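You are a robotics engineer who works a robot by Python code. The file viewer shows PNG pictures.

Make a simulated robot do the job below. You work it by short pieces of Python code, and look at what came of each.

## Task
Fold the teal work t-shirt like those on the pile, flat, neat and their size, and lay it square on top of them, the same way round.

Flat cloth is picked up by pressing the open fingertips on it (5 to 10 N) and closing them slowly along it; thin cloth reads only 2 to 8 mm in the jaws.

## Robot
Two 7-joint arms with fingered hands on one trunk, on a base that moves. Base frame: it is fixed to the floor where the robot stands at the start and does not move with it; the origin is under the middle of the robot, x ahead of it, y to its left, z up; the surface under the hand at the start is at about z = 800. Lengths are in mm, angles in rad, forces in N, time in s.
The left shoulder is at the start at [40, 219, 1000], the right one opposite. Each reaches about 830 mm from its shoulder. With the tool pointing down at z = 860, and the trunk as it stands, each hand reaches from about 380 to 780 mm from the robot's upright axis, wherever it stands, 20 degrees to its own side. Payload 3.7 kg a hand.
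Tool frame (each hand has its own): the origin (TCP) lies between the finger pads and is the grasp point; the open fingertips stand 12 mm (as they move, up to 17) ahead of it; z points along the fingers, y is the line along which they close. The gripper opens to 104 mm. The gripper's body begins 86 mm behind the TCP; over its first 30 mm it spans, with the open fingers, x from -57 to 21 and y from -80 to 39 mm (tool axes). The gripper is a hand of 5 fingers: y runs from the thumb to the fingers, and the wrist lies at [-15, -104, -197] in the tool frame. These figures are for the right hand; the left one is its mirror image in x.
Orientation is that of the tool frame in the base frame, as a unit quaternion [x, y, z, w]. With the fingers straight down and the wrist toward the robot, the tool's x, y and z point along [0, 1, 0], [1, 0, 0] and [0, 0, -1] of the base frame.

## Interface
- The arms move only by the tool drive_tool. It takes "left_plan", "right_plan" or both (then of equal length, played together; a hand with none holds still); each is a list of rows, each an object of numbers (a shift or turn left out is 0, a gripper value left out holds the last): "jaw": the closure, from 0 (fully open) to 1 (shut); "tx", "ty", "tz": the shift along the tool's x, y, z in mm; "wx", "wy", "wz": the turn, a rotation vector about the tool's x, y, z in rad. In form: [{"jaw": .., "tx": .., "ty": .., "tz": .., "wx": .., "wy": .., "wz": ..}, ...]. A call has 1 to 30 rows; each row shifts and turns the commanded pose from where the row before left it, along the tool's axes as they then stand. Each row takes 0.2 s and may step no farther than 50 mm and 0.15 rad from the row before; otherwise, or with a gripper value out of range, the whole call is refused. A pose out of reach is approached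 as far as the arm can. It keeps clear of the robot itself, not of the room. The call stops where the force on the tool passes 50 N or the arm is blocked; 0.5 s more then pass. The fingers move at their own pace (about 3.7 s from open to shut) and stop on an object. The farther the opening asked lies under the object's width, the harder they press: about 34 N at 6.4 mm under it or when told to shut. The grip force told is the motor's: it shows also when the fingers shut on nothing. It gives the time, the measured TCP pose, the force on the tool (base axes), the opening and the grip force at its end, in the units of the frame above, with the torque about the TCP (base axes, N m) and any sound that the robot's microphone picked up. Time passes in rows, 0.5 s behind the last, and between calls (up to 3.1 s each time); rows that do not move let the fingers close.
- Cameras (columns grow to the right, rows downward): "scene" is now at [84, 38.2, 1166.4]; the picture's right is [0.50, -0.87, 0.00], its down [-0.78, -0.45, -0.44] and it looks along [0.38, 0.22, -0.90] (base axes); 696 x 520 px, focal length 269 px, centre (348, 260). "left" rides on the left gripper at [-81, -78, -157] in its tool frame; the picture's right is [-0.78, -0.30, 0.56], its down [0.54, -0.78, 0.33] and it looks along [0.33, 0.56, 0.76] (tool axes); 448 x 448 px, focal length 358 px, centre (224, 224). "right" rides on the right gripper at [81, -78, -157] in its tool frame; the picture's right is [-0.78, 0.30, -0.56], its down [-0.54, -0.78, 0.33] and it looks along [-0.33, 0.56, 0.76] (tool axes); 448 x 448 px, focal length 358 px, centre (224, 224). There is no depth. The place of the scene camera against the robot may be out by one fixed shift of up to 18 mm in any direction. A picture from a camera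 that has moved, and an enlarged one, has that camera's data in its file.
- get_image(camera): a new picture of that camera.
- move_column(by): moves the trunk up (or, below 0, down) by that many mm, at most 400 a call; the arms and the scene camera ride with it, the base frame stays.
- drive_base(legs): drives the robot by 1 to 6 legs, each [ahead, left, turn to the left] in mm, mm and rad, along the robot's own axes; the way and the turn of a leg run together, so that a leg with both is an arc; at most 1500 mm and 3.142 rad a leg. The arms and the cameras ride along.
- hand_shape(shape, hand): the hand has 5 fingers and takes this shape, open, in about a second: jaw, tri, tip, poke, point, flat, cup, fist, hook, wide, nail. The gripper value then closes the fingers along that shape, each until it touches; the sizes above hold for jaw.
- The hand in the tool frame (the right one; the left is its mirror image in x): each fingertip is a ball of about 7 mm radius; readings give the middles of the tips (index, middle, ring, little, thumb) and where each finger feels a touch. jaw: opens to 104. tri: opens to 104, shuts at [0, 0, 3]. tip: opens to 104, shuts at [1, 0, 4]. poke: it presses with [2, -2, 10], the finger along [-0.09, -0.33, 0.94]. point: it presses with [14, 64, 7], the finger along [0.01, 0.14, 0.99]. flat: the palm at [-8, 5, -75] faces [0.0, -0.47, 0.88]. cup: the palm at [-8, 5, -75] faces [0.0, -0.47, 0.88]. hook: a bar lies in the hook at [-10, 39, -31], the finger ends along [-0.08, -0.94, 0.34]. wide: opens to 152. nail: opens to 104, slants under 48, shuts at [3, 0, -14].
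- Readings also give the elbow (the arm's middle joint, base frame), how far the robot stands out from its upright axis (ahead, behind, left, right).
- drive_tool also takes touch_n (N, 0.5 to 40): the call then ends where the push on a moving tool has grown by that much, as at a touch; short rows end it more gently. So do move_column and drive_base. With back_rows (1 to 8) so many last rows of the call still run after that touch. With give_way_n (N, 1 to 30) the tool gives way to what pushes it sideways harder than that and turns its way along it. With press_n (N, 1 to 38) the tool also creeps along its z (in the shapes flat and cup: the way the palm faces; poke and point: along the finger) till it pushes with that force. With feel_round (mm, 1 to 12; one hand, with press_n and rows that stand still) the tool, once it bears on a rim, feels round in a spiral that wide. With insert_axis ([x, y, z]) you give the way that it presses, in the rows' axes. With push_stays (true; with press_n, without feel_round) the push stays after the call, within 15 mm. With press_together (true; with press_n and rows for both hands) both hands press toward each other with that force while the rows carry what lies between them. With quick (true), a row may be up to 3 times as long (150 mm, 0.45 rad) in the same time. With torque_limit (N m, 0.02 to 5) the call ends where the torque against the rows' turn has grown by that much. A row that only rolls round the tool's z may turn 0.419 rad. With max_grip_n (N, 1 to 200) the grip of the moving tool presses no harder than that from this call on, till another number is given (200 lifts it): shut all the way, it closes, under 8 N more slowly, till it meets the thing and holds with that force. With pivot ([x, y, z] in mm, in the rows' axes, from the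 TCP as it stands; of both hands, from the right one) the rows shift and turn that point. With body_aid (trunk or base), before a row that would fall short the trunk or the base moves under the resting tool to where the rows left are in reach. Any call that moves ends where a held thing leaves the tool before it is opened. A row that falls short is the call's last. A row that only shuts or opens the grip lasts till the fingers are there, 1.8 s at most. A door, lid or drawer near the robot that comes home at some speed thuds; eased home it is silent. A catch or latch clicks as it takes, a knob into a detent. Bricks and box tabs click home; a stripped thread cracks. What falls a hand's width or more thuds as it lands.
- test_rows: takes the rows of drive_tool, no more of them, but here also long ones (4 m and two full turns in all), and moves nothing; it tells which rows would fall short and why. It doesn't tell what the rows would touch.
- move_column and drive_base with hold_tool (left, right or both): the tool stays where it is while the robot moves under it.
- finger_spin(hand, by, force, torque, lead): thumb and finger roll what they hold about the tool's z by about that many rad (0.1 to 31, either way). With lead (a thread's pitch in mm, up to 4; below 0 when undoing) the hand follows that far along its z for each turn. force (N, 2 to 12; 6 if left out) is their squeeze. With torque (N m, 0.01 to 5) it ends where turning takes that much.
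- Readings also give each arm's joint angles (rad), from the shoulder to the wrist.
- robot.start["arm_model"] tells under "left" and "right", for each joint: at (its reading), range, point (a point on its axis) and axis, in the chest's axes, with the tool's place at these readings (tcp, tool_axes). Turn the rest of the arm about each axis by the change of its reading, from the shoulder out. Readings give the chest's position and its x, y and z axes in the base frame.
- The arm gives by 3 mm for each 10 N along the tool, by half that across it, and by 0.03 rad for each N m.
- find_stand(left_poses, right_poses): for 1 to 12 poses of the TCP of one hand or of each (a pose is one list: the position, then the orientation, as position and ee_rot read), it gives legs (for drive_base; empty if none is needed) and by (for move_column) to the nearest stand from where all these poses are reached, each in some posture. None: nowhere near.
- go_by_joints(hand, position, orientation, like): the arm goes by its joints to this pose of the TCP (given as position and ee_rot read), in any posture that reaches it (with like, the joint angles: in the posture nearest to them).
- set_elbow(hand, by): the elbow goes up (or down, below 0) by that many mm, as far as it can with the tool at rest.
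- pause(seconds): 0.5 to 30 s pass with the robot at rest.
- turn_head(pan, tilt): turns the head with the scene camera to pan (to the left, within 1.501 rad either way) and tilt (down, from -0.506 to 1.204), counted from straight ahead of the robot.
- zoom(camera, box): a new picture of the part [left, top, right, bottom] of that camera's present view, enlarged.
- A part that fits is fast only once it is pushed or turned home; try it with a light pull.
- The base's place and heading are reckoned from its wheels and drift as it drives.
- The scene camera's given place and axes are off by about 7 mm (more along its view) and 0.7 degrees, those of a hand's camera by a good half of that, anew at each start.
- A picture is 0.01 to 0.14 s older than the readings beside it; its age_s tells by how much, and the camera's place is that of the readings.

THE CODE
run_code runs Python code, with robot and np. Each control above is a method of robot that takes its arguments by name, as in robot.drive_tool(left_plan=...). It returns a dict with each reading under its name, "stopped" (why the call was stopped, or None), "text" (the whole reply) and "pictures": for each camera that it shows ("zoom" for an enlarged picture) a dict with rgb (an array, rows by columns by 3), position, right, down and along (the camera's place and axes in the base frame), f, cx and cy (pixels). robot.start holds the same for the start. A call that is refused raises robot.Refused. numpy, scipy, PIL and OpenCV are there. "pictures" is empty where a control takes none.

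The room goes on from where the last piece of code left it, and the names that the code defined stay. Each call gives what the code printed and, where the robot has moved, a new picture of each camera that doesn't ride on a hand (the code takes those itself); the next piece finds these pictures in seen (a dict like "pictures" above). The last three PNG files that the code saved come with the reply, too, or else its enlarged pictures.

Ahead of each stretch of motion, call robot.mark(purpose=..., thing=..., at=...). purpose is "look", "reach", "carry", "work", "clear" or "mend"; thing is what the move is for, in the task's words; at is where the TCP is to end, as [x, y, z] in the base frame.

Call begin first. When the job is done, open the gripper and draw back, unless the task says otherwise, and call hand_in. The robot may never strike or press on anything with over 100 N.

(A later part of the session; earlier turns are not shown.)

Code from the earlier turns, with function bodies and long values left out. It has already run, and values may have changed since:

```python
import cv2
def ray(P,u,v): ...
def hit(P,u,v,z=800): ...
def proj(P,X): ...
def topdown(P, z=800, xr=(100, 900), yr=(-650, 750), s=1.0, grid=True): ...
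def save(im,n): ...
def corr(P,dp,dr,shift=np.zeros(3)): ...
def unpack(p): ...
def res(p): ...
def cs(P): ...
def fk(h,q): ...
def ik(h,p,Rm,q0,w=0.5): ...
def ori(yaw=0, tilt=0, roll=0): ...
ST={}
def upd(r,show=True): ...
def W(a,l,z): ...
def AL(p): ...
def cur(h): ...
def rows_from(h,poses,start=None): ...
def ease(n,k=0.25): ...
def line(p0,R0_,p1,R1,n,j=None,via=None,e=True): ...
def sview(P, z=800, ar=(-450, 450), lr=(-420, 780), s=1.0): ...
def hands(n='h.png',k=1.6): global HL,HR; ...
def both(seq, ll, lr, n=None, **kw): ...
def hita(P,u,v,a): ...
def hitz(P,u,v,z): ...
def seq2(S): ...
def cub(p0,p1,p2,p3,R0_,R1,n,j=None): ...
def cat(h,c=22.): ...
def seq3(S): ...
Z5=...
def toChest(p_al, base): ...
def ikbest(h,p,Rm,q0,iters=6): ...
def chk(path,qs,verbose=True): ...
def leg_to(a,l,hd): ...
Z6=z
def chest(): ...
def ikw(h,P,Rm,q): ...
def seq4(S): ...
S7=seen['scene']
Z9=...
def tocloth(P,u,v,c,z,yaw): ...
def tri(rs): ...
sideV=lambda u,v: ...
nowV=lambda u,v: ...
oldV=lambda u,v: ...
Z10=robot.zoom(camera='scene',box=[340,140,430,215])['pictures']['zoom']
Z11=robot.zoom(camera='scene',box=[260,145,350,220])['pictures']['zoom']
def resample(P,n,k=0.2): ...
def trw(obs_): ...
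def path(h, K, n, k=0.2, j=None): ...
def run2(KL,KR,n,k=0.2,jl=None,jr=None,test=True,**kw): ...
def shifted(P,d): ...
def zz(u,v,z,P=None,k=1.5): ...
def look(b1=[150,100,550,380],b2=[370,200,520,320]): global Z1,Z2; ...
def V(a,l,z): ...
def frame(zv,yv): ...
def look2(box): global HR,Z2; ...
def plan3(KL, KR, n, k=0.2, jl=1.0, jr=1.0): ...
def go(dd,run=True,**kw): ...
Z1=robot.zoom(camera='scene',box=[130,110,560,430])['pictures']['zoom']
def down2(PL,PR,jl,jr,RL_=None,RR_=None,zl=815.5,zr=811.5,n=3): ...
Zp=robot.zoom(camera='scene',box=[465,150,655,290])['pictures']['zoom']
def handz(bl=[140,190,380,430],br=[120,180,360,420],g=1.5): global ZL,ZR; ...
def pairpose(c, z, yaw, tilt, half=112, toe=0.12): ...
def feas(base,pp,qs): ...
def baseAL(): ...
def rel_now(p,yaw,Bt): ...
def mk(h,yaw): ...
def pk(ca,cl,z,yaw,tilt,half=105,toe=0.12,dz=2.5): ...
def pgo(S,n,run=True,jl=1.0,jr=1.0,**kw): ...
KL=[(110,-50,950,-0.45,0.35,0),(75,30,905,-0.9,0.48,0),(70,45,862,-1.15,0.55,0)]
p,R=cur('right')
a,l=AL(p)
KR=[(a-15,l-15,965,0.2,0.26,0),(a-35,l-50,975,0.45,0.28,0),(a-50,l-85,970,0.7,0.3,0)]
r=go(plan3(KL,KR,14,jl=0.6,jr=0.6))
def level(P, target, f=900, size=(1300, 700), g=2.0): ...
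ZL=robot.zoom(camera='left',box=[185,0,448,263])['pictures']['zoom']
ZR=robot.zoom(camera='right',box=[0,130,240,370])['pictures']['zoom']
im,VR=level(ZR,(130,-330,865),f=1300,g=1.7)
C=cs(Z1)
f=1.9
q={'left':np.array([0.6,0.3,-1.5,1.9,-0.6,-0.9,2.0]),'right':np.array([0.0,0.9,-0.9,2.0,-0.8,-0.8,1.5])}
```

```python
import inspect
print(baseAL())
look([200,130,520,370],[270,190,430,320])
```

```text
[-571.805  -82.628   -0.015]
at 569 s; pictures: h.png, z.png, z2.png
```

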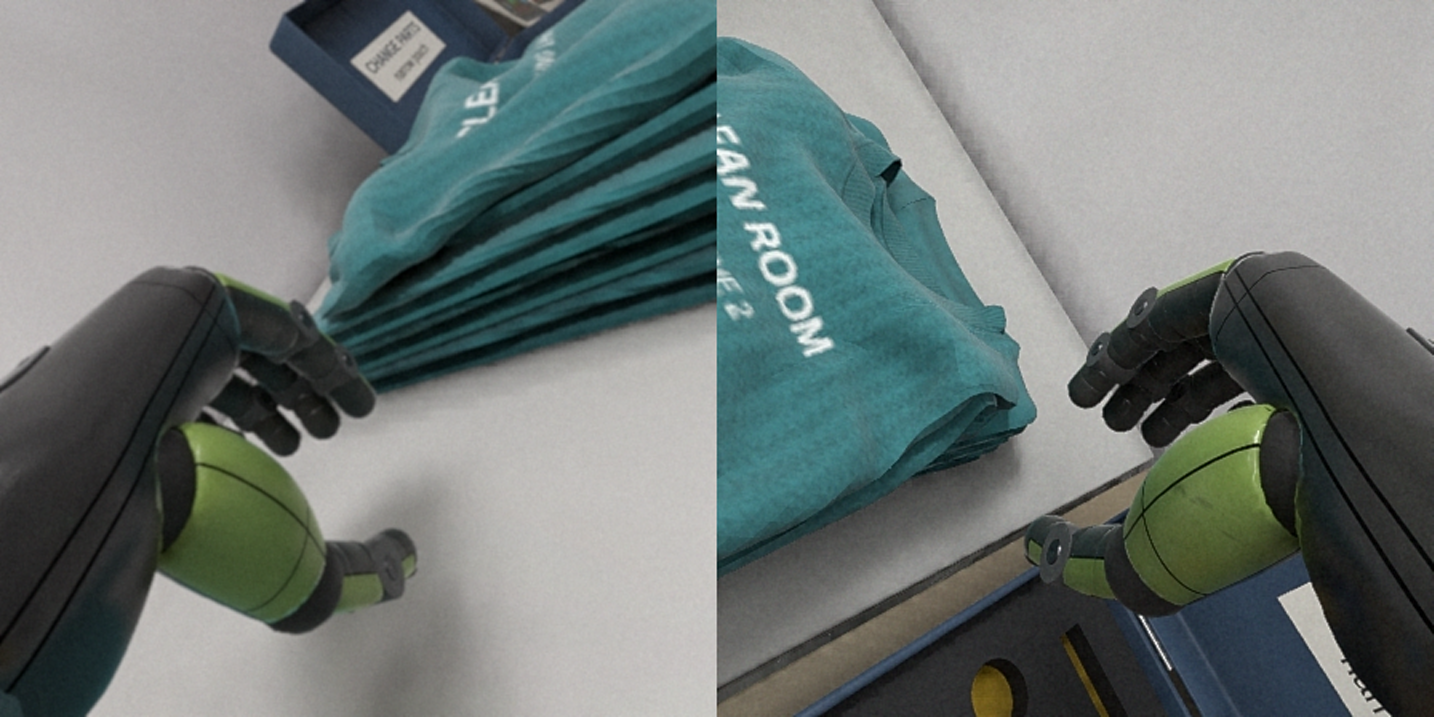

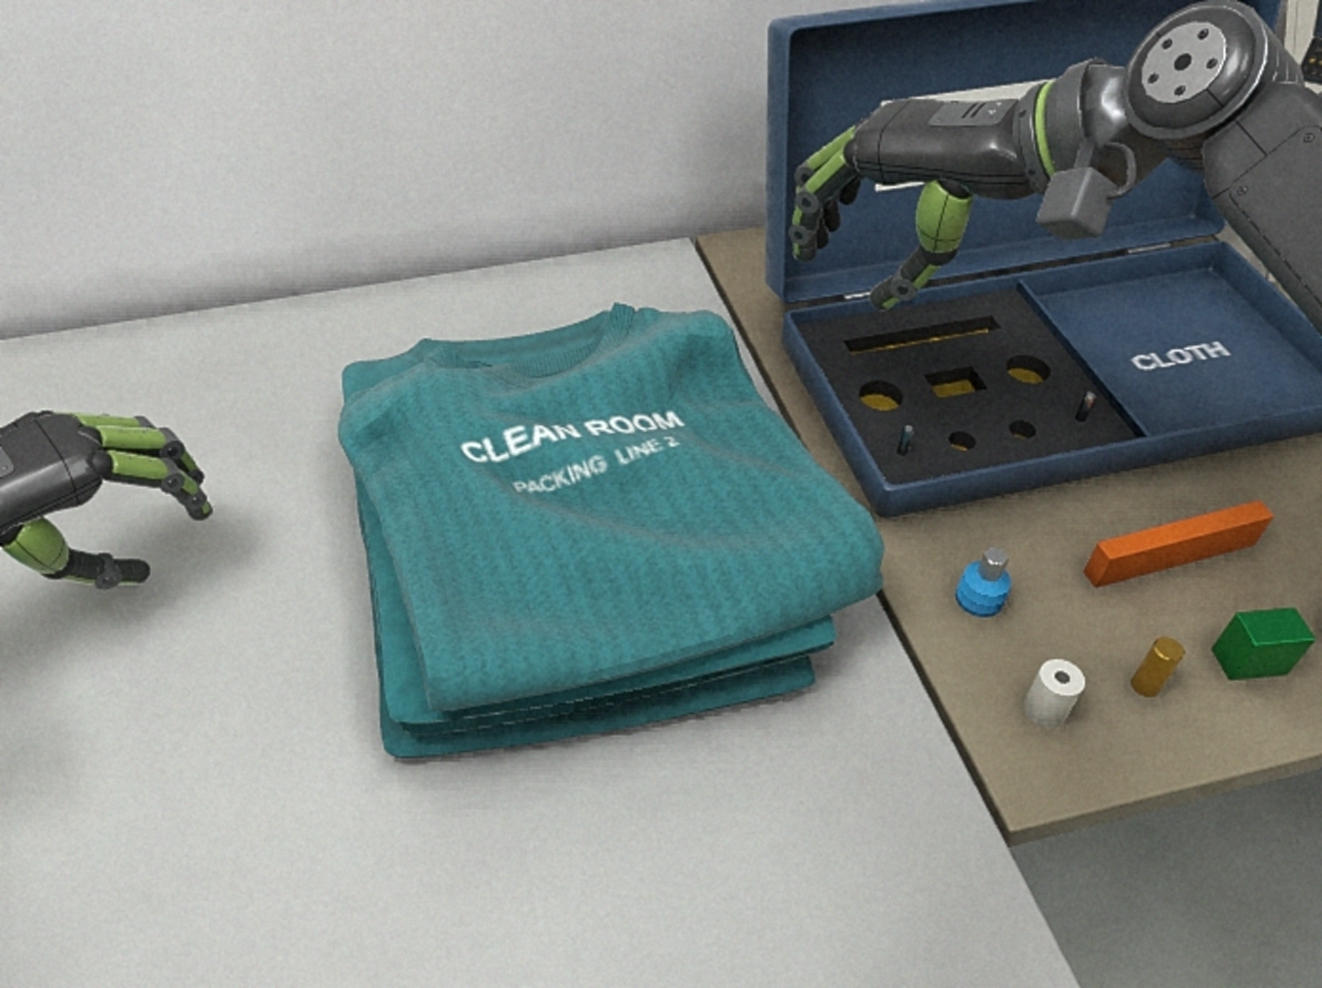

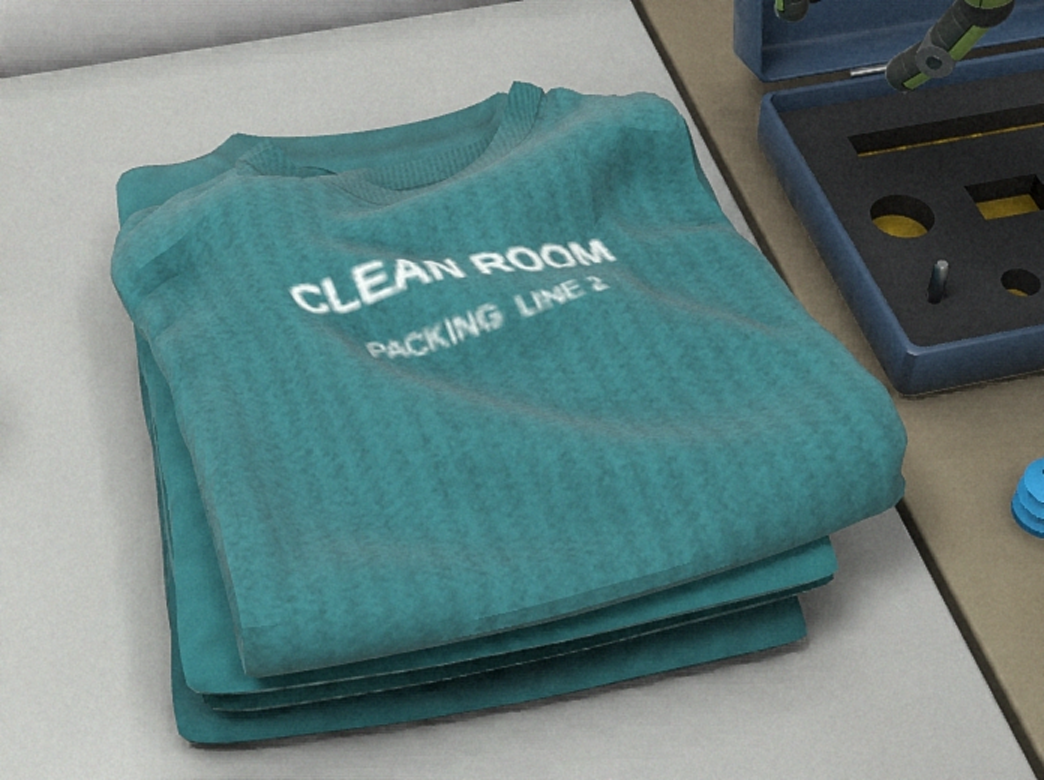

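```python
robot.mark(purpose="mend",thing="teal work t-shirt",at=W(-175,-358,882).tolist())
KL=[(-70,35,895,-0.8,0.7,0),(-175,-45,900,-0.35,0.95,0),(-190,-125,884,-0.12,1.05,0)]
KR=[(-40,-395,965,0.5,0.55,0),(-150,-368,925,0.22,0.9,0),(-178,-358,882,0.12,1.05,0)]
dd=plan3(KL,KR,16,jl=0.56,jr=0.56)
r=go(dd)
if r is not None:
    look([200,130,520,420],[270,220,450,360])
    print(ST['left_fingertips'],ST['right_fingertips'])
```

```text
t 575.0 stopped None base [-66.2, -294.3, 0.043] chest z 1195.6
  left [316.6, -314.9, 884.4] yaw/roll/tilt [-0.06   0.001  1.053] F [-1.9, 0.6, 1.2] w 44.6 g 0.1 q [-0.037, 0.197, -1.124, 1.869, -1.602, -1.03, 1.524]
  right [343.0, -546.4, 881.6] yaw/roll/tilt [ 0.177 -0.008  1.049] F [-1.0, 0.7, 0.2] w 44.6 g 0.0 q [-0.597, 0.384, 0.089, 2.054, 0.22, 0.239, 0.141]
  extra {"left joints allow a turn about the tool's z of": [4.538, -0.873], "right joints allow a turn about the tool's z of": [0.524, -1.745]}
[[-5.9, 30.3, 3.9], [11.3, 29.7, 4.1], [28.3, 29.8, 0.3], [42.6, 33.0, -12.1], [0.0, -31.0, 3.0]] [[5.9, 30.1, 4.5], [-11.2, 30.1, 4.1], [-27.3, 30.0, -0.2], [-42.0, 32.6, -11.7], [-0.2, -31.1, 3.1]]
at 575 s; pictures: scene, h.png, z.png, z2.png
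```

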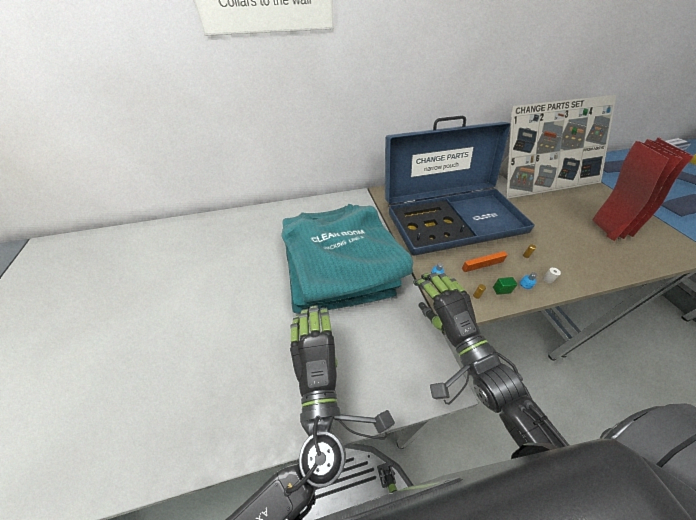

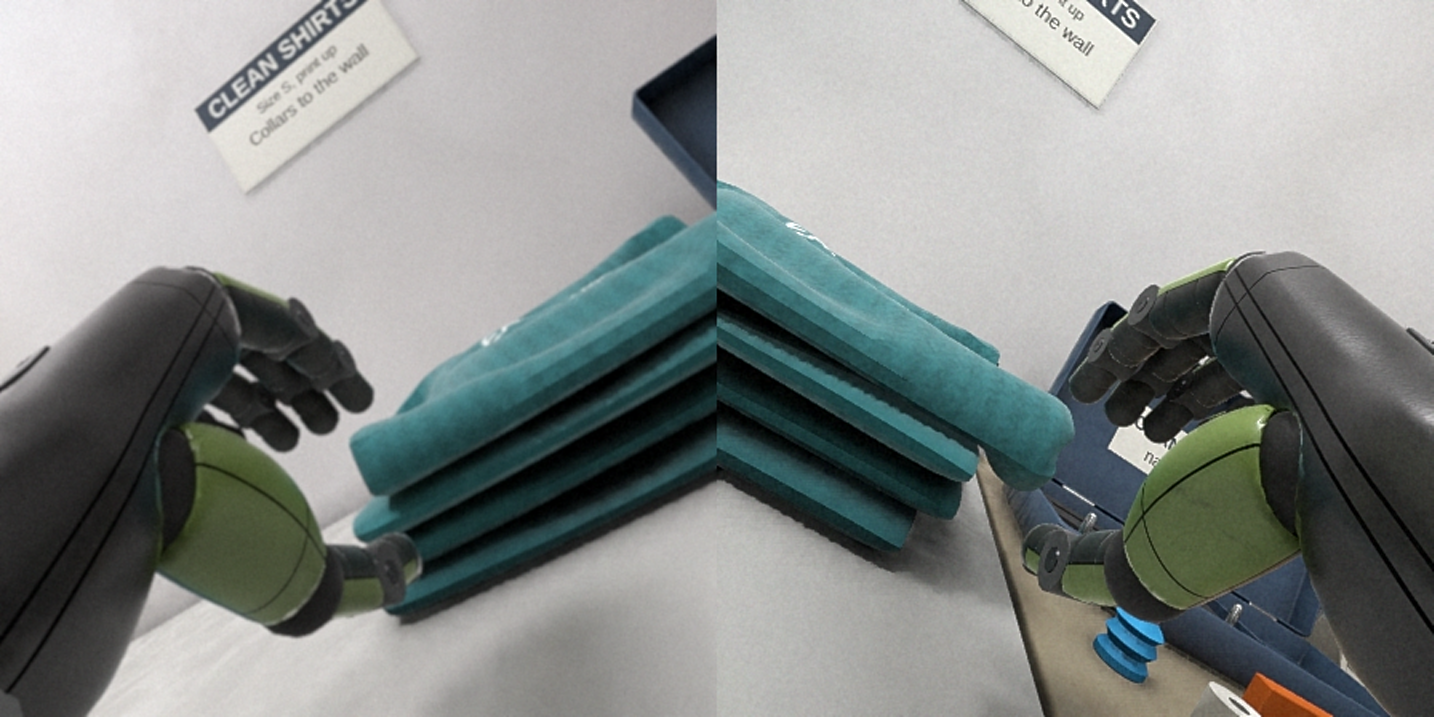

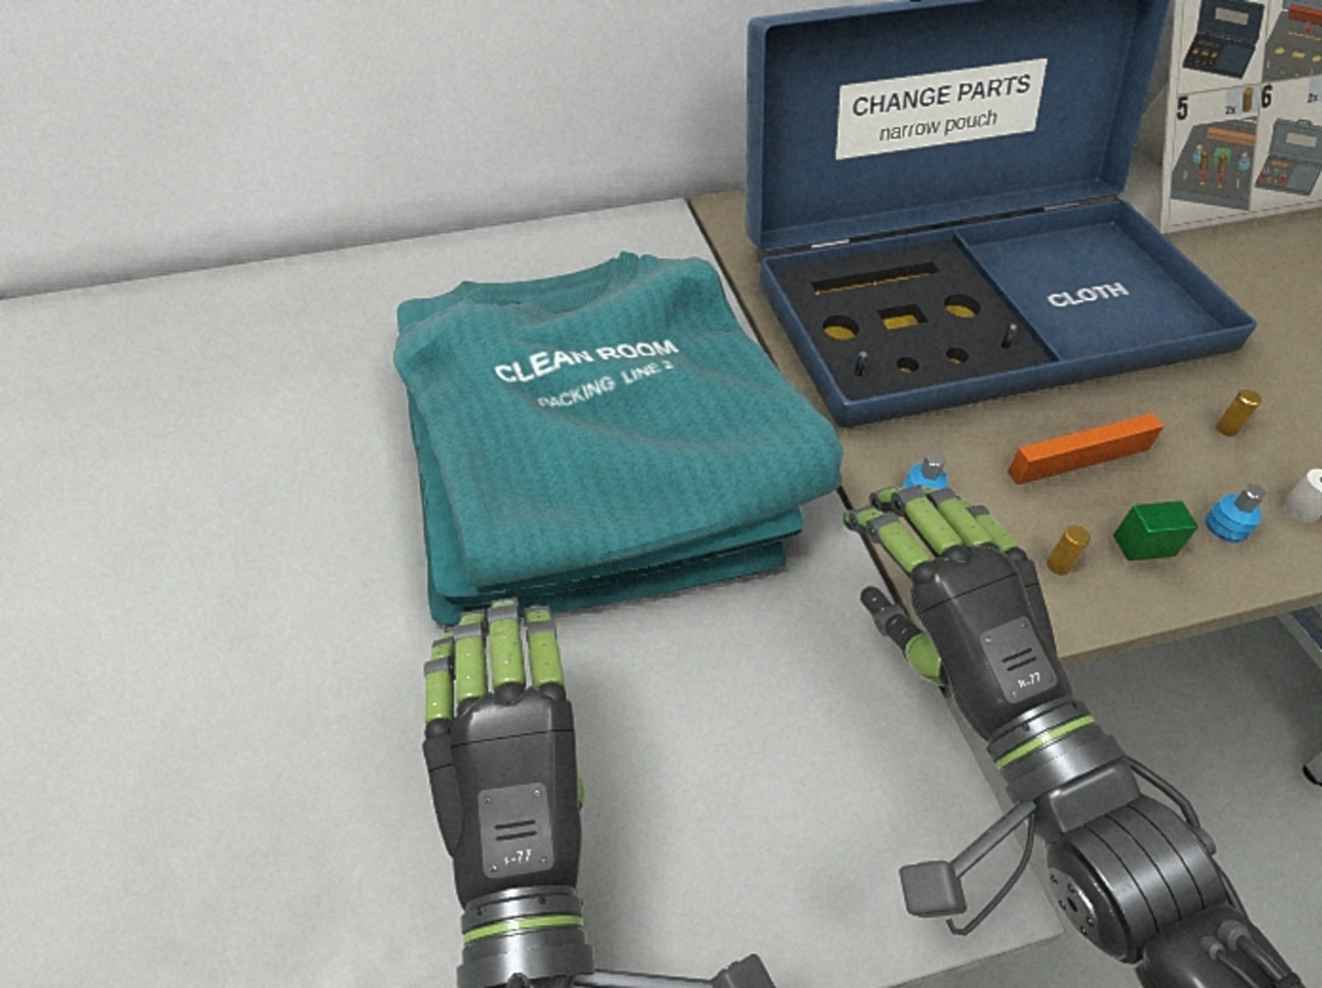

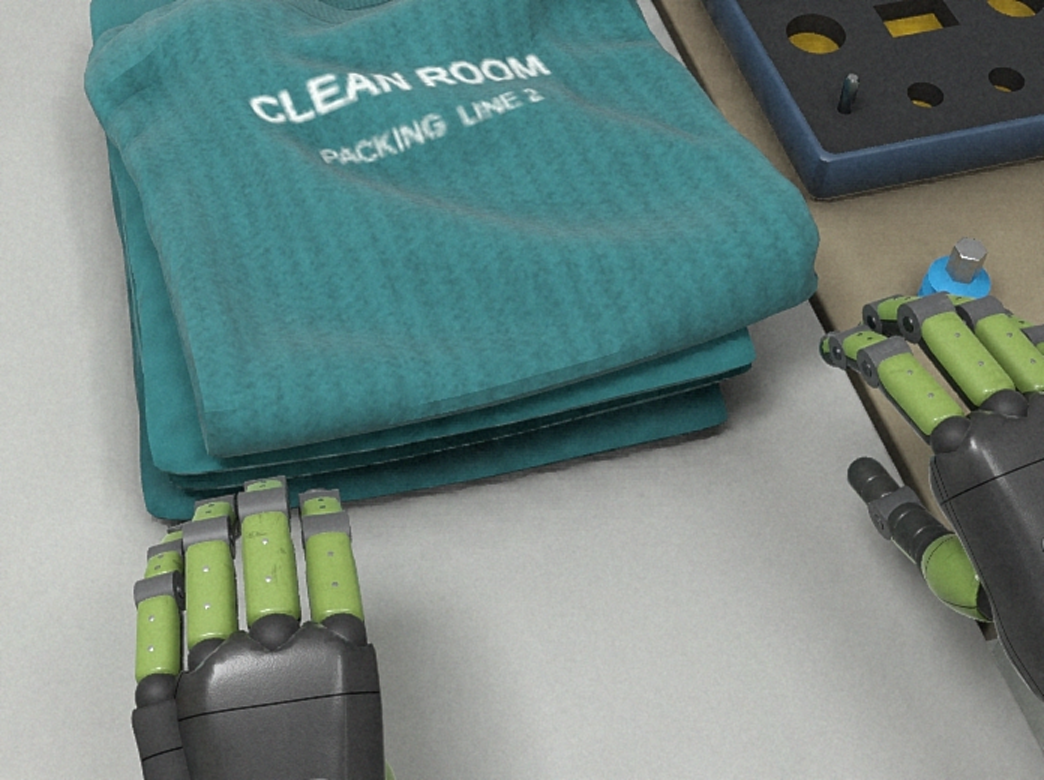

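```python
ZR=robot.zoom(camera='right',box=[0,110,280,390])['pictures']['zoom']
ZL=robot.zoom(camera='left',box=[168,130,448,410])['pictures']['zoom']
imR,VR=level(ZR,(-110,-330,860),f=1500,size=(1300,600),g=2.0)
imL,VL=level(ZL,(-105,-130,860),f=1500,size=(1300,600),g=2.0)
save(imR,'r.png'); save(imL,'l.png')
print(AL(VR['position']),VR['position'][2],AL(VL['position']),VL['position'][2])
Z3=robot.zoom(camera='scene',box=[280,225,430,325])['pictures']['zoom']
save(cv2.resize(Z3['rgb'],None,fx=2,fy=2,interpolation=cv2.INTER_CUBIC),'z.png'); print(Z3['rgb'].shape)
```

```text
[-362.212 -297.643] 892.4 [-374.493 -185.734] 895.6
(520, 696, 3)
at 575 s; pictures: r.png, l.png, z.png
```

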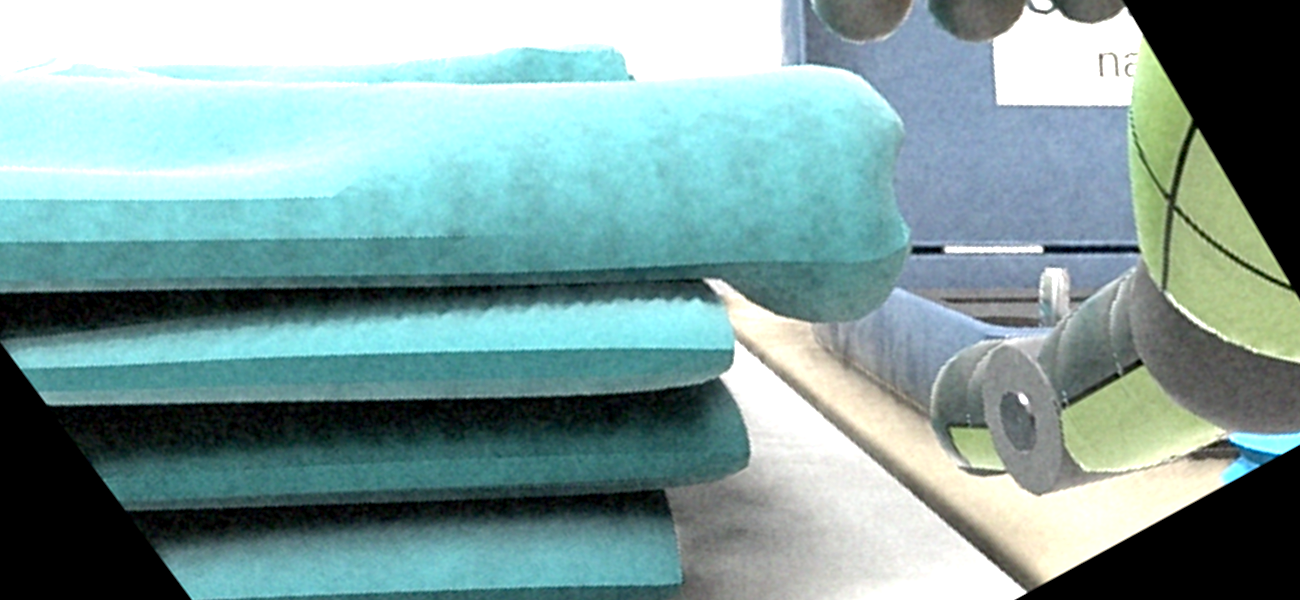

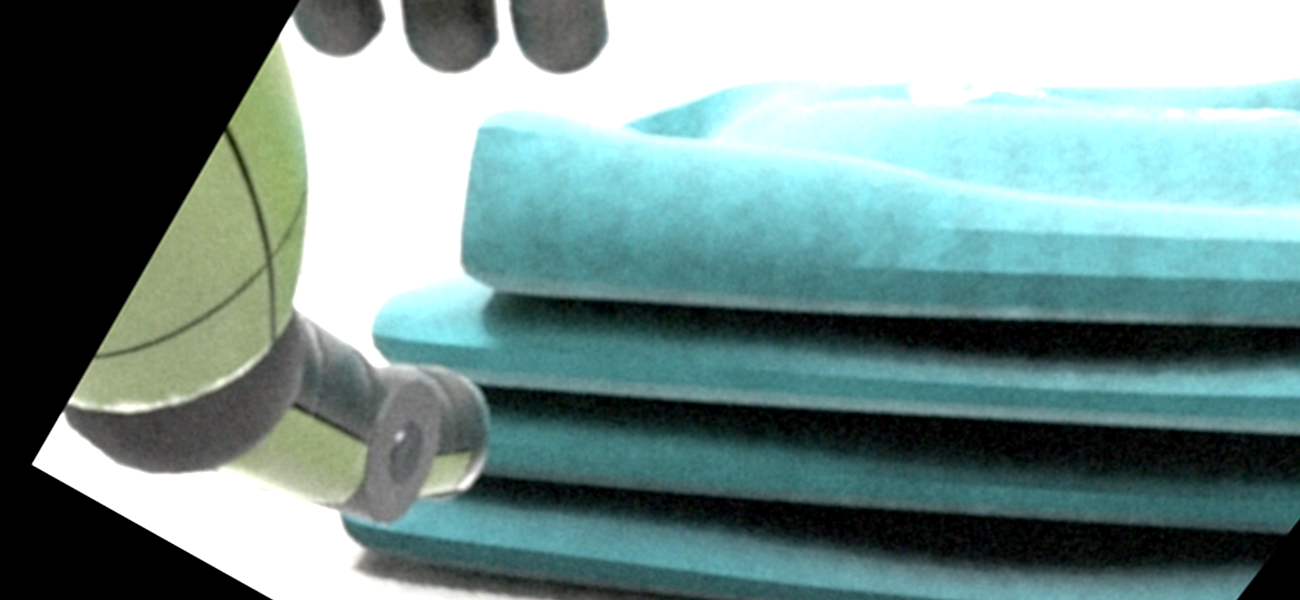

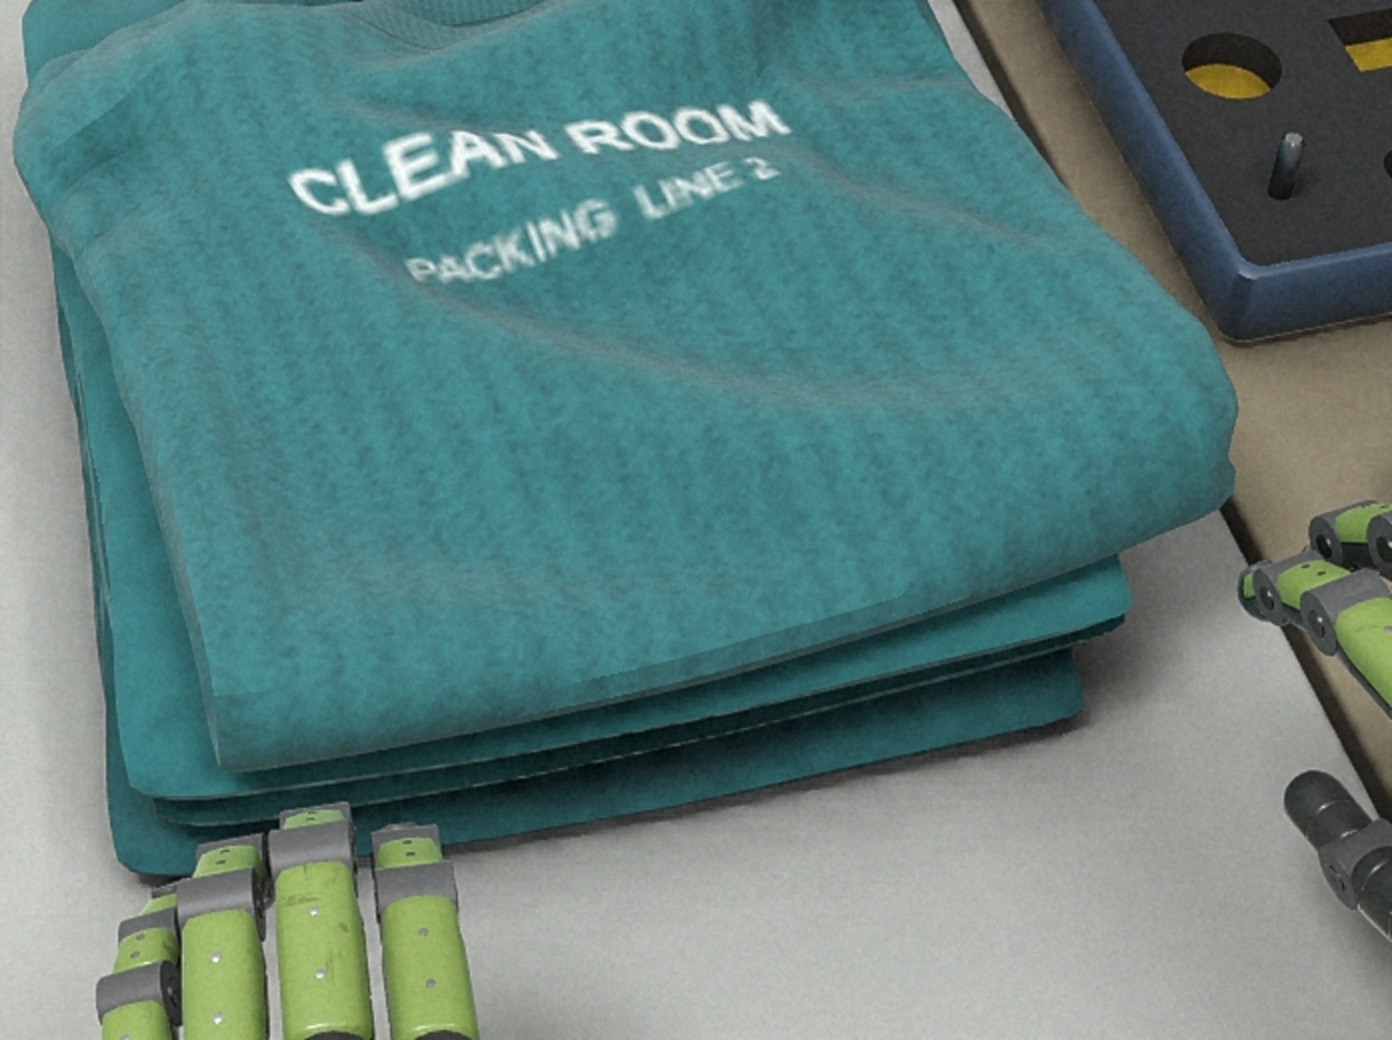

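```python
S3=cs(Z3)
print('shirt NR low',trw([(VR,908,245),(S3,1232/2,497/2)]))
print('shirt NR up',trw([(VR,903,130),(S3,1237/2,410/2)]))
print('pile NR',trw([(VR,733,345),(S3,1130/2,607/2)]))
print('shirt NL',trw([(VL,462,265),(S3,222/2,768/2)]))
print('pile NL',trw([(VL,374,335),(S3,132/2,790/2)]))
def hita(P,u,v,a):
    d=ray(P,u,v); o=P['position']; A0=AL(o)[0]; A1=AL(o+d)[0]; X=o+d*(a-A0)/(A1-A0); return np.r_[AL(X),X[2]].round()
for a in(-100,-80,-60,-40): print(a,'belly',hita(VR,820,322,a),'top',hita(VR,815,66,a),'pile side',hita(VR,708,282,a))
for a in(-105,-90,-70): print(a,'L top',hita(VL,520,112,a),hita(VL,620,135,a),'L bottom',hita(VL,600,297,a))
for h in('left','right'):
    p,R=cur(h); print(h,[np.r_[AL(p+R@np.array(f)),(p+R@np.array(f))[2]].round() for f in ST[h+'_fingertips']])
```

```text
shirt NR low (array([-104., -376.,  868.]), [1, 1])
shirt NR up (array([ -92., -379.,  888.]), [0, 0])
pile NR (array([-121., -342.,  853.]), [1, 1])
shirt NL (array([-116.,  -99.,  867.]), [2, 2])
pile NL (array([-105.,  -77.,  852.]), [1, 1])
-100 belly [-100. -362.  854.] top [-100. -361.  900.] pile side [-100. -342.  862.]
-80 belly [ -80. -367.  851.] top [ -80. -365.  900.] pile side [ -80. -345.  859.]
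-60 belly [ -60. -372.  848.] top [ -60. -370.  901.] pile side [ -60. -348.  857.]
-40 belly [ -40. -377.  845.] top [ -40. -375.  902.] pile side [ -40. -352.  855.]
-105 L top [-105. -105.  894.] [-105. -124.  890.] L bottom [-105. -120.  860.]
-90 L top [ -90. -101.  894.] [ -90. -121.  890.] L bottom [ -90. -117.  858.]
-70 L top [-70. -95. 894.] [ -70. -116.  890.] L bottom [ -70. -112.  856.]
left [array([-173., -134.,  909.]), array([-171., -117.,  908.]), array([-173.,  -99.,  910.]), array([-180.,  -84.,  919.]), array([-204., -124.,  856.])]
right [array([-160., -350.,  905.]), array([-158., -367.,  906.]), array([-160., -383.,  908.]), array([-167., -399.,  916.]), array([-191., -360.,  853.])]
at 575 s; pictures: none, as the robot has not moved
```

```python
import os,glob
print([(f,int(os.path.getmtime(f))%100000) for f in sorted(glob.glob('*.png'),key=os.path.getmtime)])
pics={}
for k,v in list(globals().items()):
    if isinstance(v,dict) and 'rgb' in v: pics[k]=v
    elif isinstance(v,dict) and 'pictures' in v and v['pictures']:
        for c,p in v['pictures'].items(): pics[k+'.'+c]=p
print([(k,v['rgb'].shape[:2]) for k,v in pics.items()])
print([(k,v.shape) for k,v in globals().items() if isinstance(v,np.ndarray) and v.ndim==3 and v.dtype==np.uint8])
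```

```text
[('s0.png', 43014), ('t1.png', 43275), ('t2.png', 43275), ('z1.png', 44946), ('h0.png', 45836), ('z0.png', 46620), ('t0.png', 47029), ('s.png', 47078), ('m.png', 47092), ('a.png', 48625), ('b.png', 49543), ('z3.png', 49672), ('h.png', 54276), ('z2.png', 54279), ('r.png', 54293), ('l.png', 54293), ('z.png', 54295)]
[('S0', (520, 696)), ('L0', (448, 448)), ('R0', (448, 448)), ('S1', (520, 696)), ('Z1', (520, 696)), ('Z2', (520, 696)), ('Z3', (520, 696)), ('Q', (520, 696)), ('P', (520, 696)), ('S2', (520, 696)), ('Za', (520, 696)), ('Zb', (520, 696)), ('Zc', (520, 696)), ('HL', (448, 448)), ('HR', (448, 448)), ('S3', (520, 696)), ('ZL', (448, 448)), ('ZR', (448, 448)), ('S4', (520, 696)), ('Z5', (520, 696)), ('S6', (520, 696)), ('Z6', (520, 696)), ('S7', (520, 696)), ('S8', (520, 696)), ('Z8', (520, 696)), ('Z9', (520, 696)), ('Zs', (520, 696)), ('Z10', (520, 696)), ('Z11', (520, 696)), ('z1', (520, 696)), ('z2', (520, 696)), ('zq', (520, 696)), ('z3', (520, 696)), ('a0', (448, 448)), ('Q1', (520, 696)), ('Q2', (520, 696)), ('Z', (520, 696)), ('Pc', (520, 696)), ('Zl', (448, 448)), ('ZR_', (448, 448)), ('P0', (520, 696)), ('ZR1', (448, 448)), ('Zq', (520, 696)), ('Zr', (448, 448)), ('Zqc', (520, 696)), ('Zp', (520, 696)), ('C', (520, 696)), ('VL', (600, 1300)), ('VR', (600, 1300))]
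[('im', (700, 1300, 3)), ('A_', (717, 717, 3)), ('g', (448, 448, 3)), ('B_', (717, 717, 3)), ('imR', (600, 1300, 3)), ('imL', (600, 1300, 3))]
at 575 s; pictures: none, as the robot has not moved
```

```python
ks=[k for k,v in pics.items() if v['rgb'].shape[:2]==(520,696) and k not in('Z1','Z2','Z3','S3')]
T=[]
for k in ks:
    im=cv2.resize(pics[k]['rgb'],(348,260)).copy(); cv2.putText(im,k,(5,20),0,0.7,(255,0,0),2); T.append(im)
while len(T)%5: T.append(np.zeros_like(T[0]))
save(np.vstack([np.hstack(T[i:i+5]) for i in range(0,len(T),5)]),'cs.png')
from PIL import Image
T=[]
for f in['t0.png','s.png','m.png','a.png','b.png','z3.png']:
    im=np.array(Image.open(f).convert('RGB').resize((560,420))); cv2.putText(im,f,(5,20),0,0.7,(255,0,0),2); T.append(im)
save(np.vstack([np.hstack(T[:3]),np.hstack(T[3:])]),'cs2.png')
```

```text
at 575 s; pictures: cs.png, cs2.png
```

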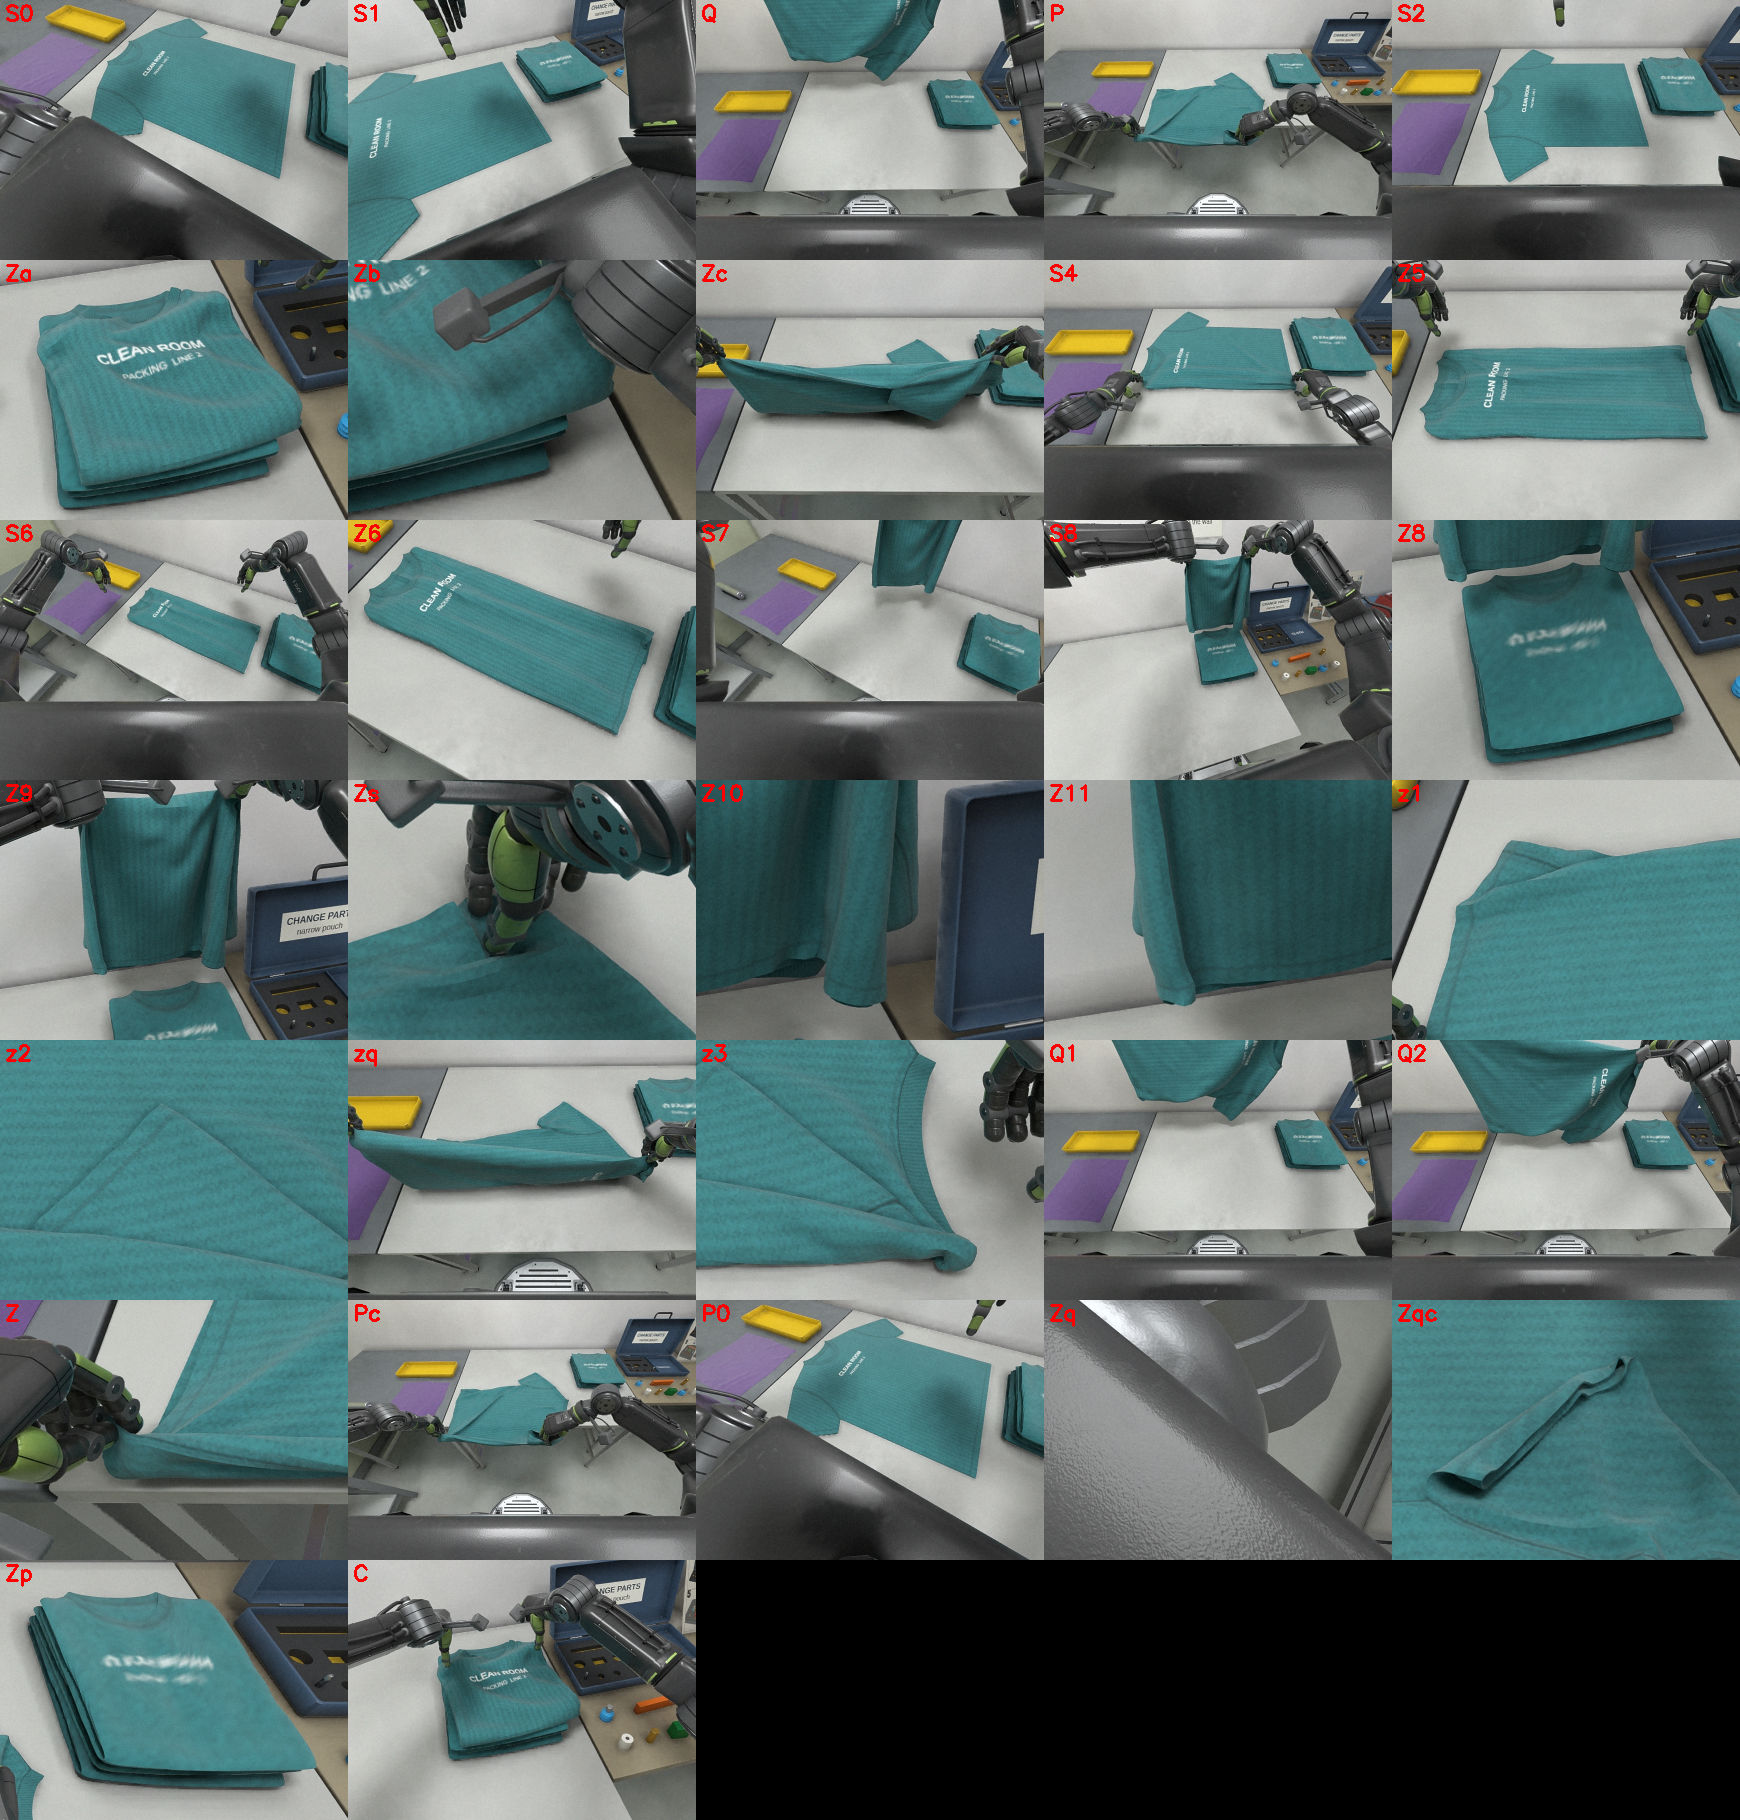

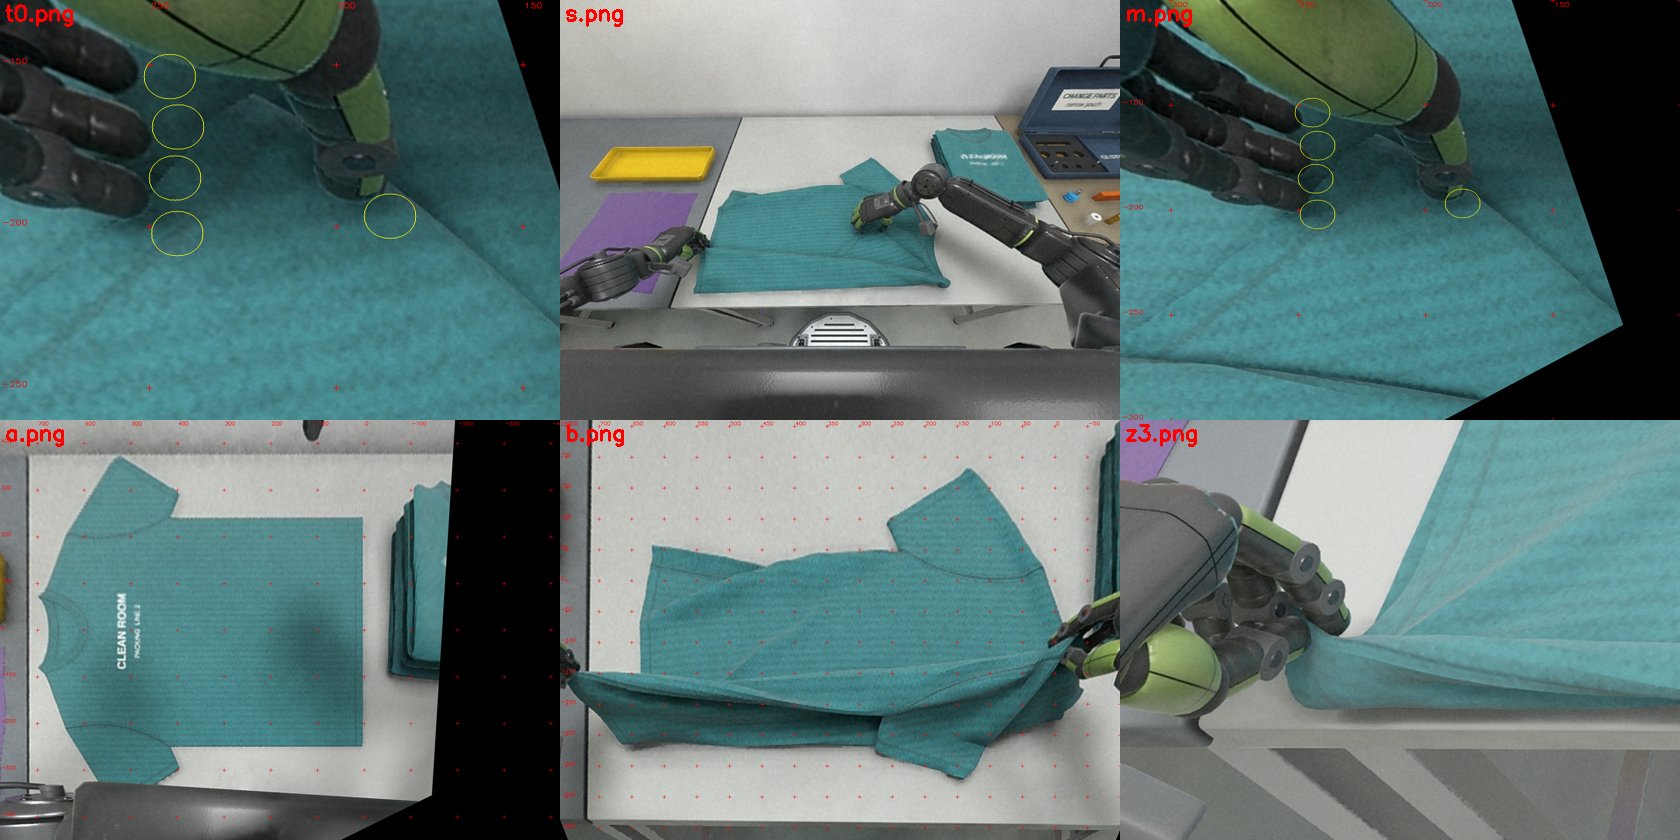

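```python
save(cv2.resize(np.vstack([np.hstack([Z9['rgb'],S7['rgb']]),np.hstack([Z11['rgb'],Z10['rgb']])]),None,fx=1.2,fy=1.2),'cs.png')
save(cv2.resize(np.vstack([np.hstack([Z5['rgb'],Z6['rgb']]),np.hstack([C['rgb'],Zp['rgb']])]),None,fx=1.2,fy=1.2),'cs2.png')
```

```text
at 575 s; pictures: cs.png, cs2.png
```

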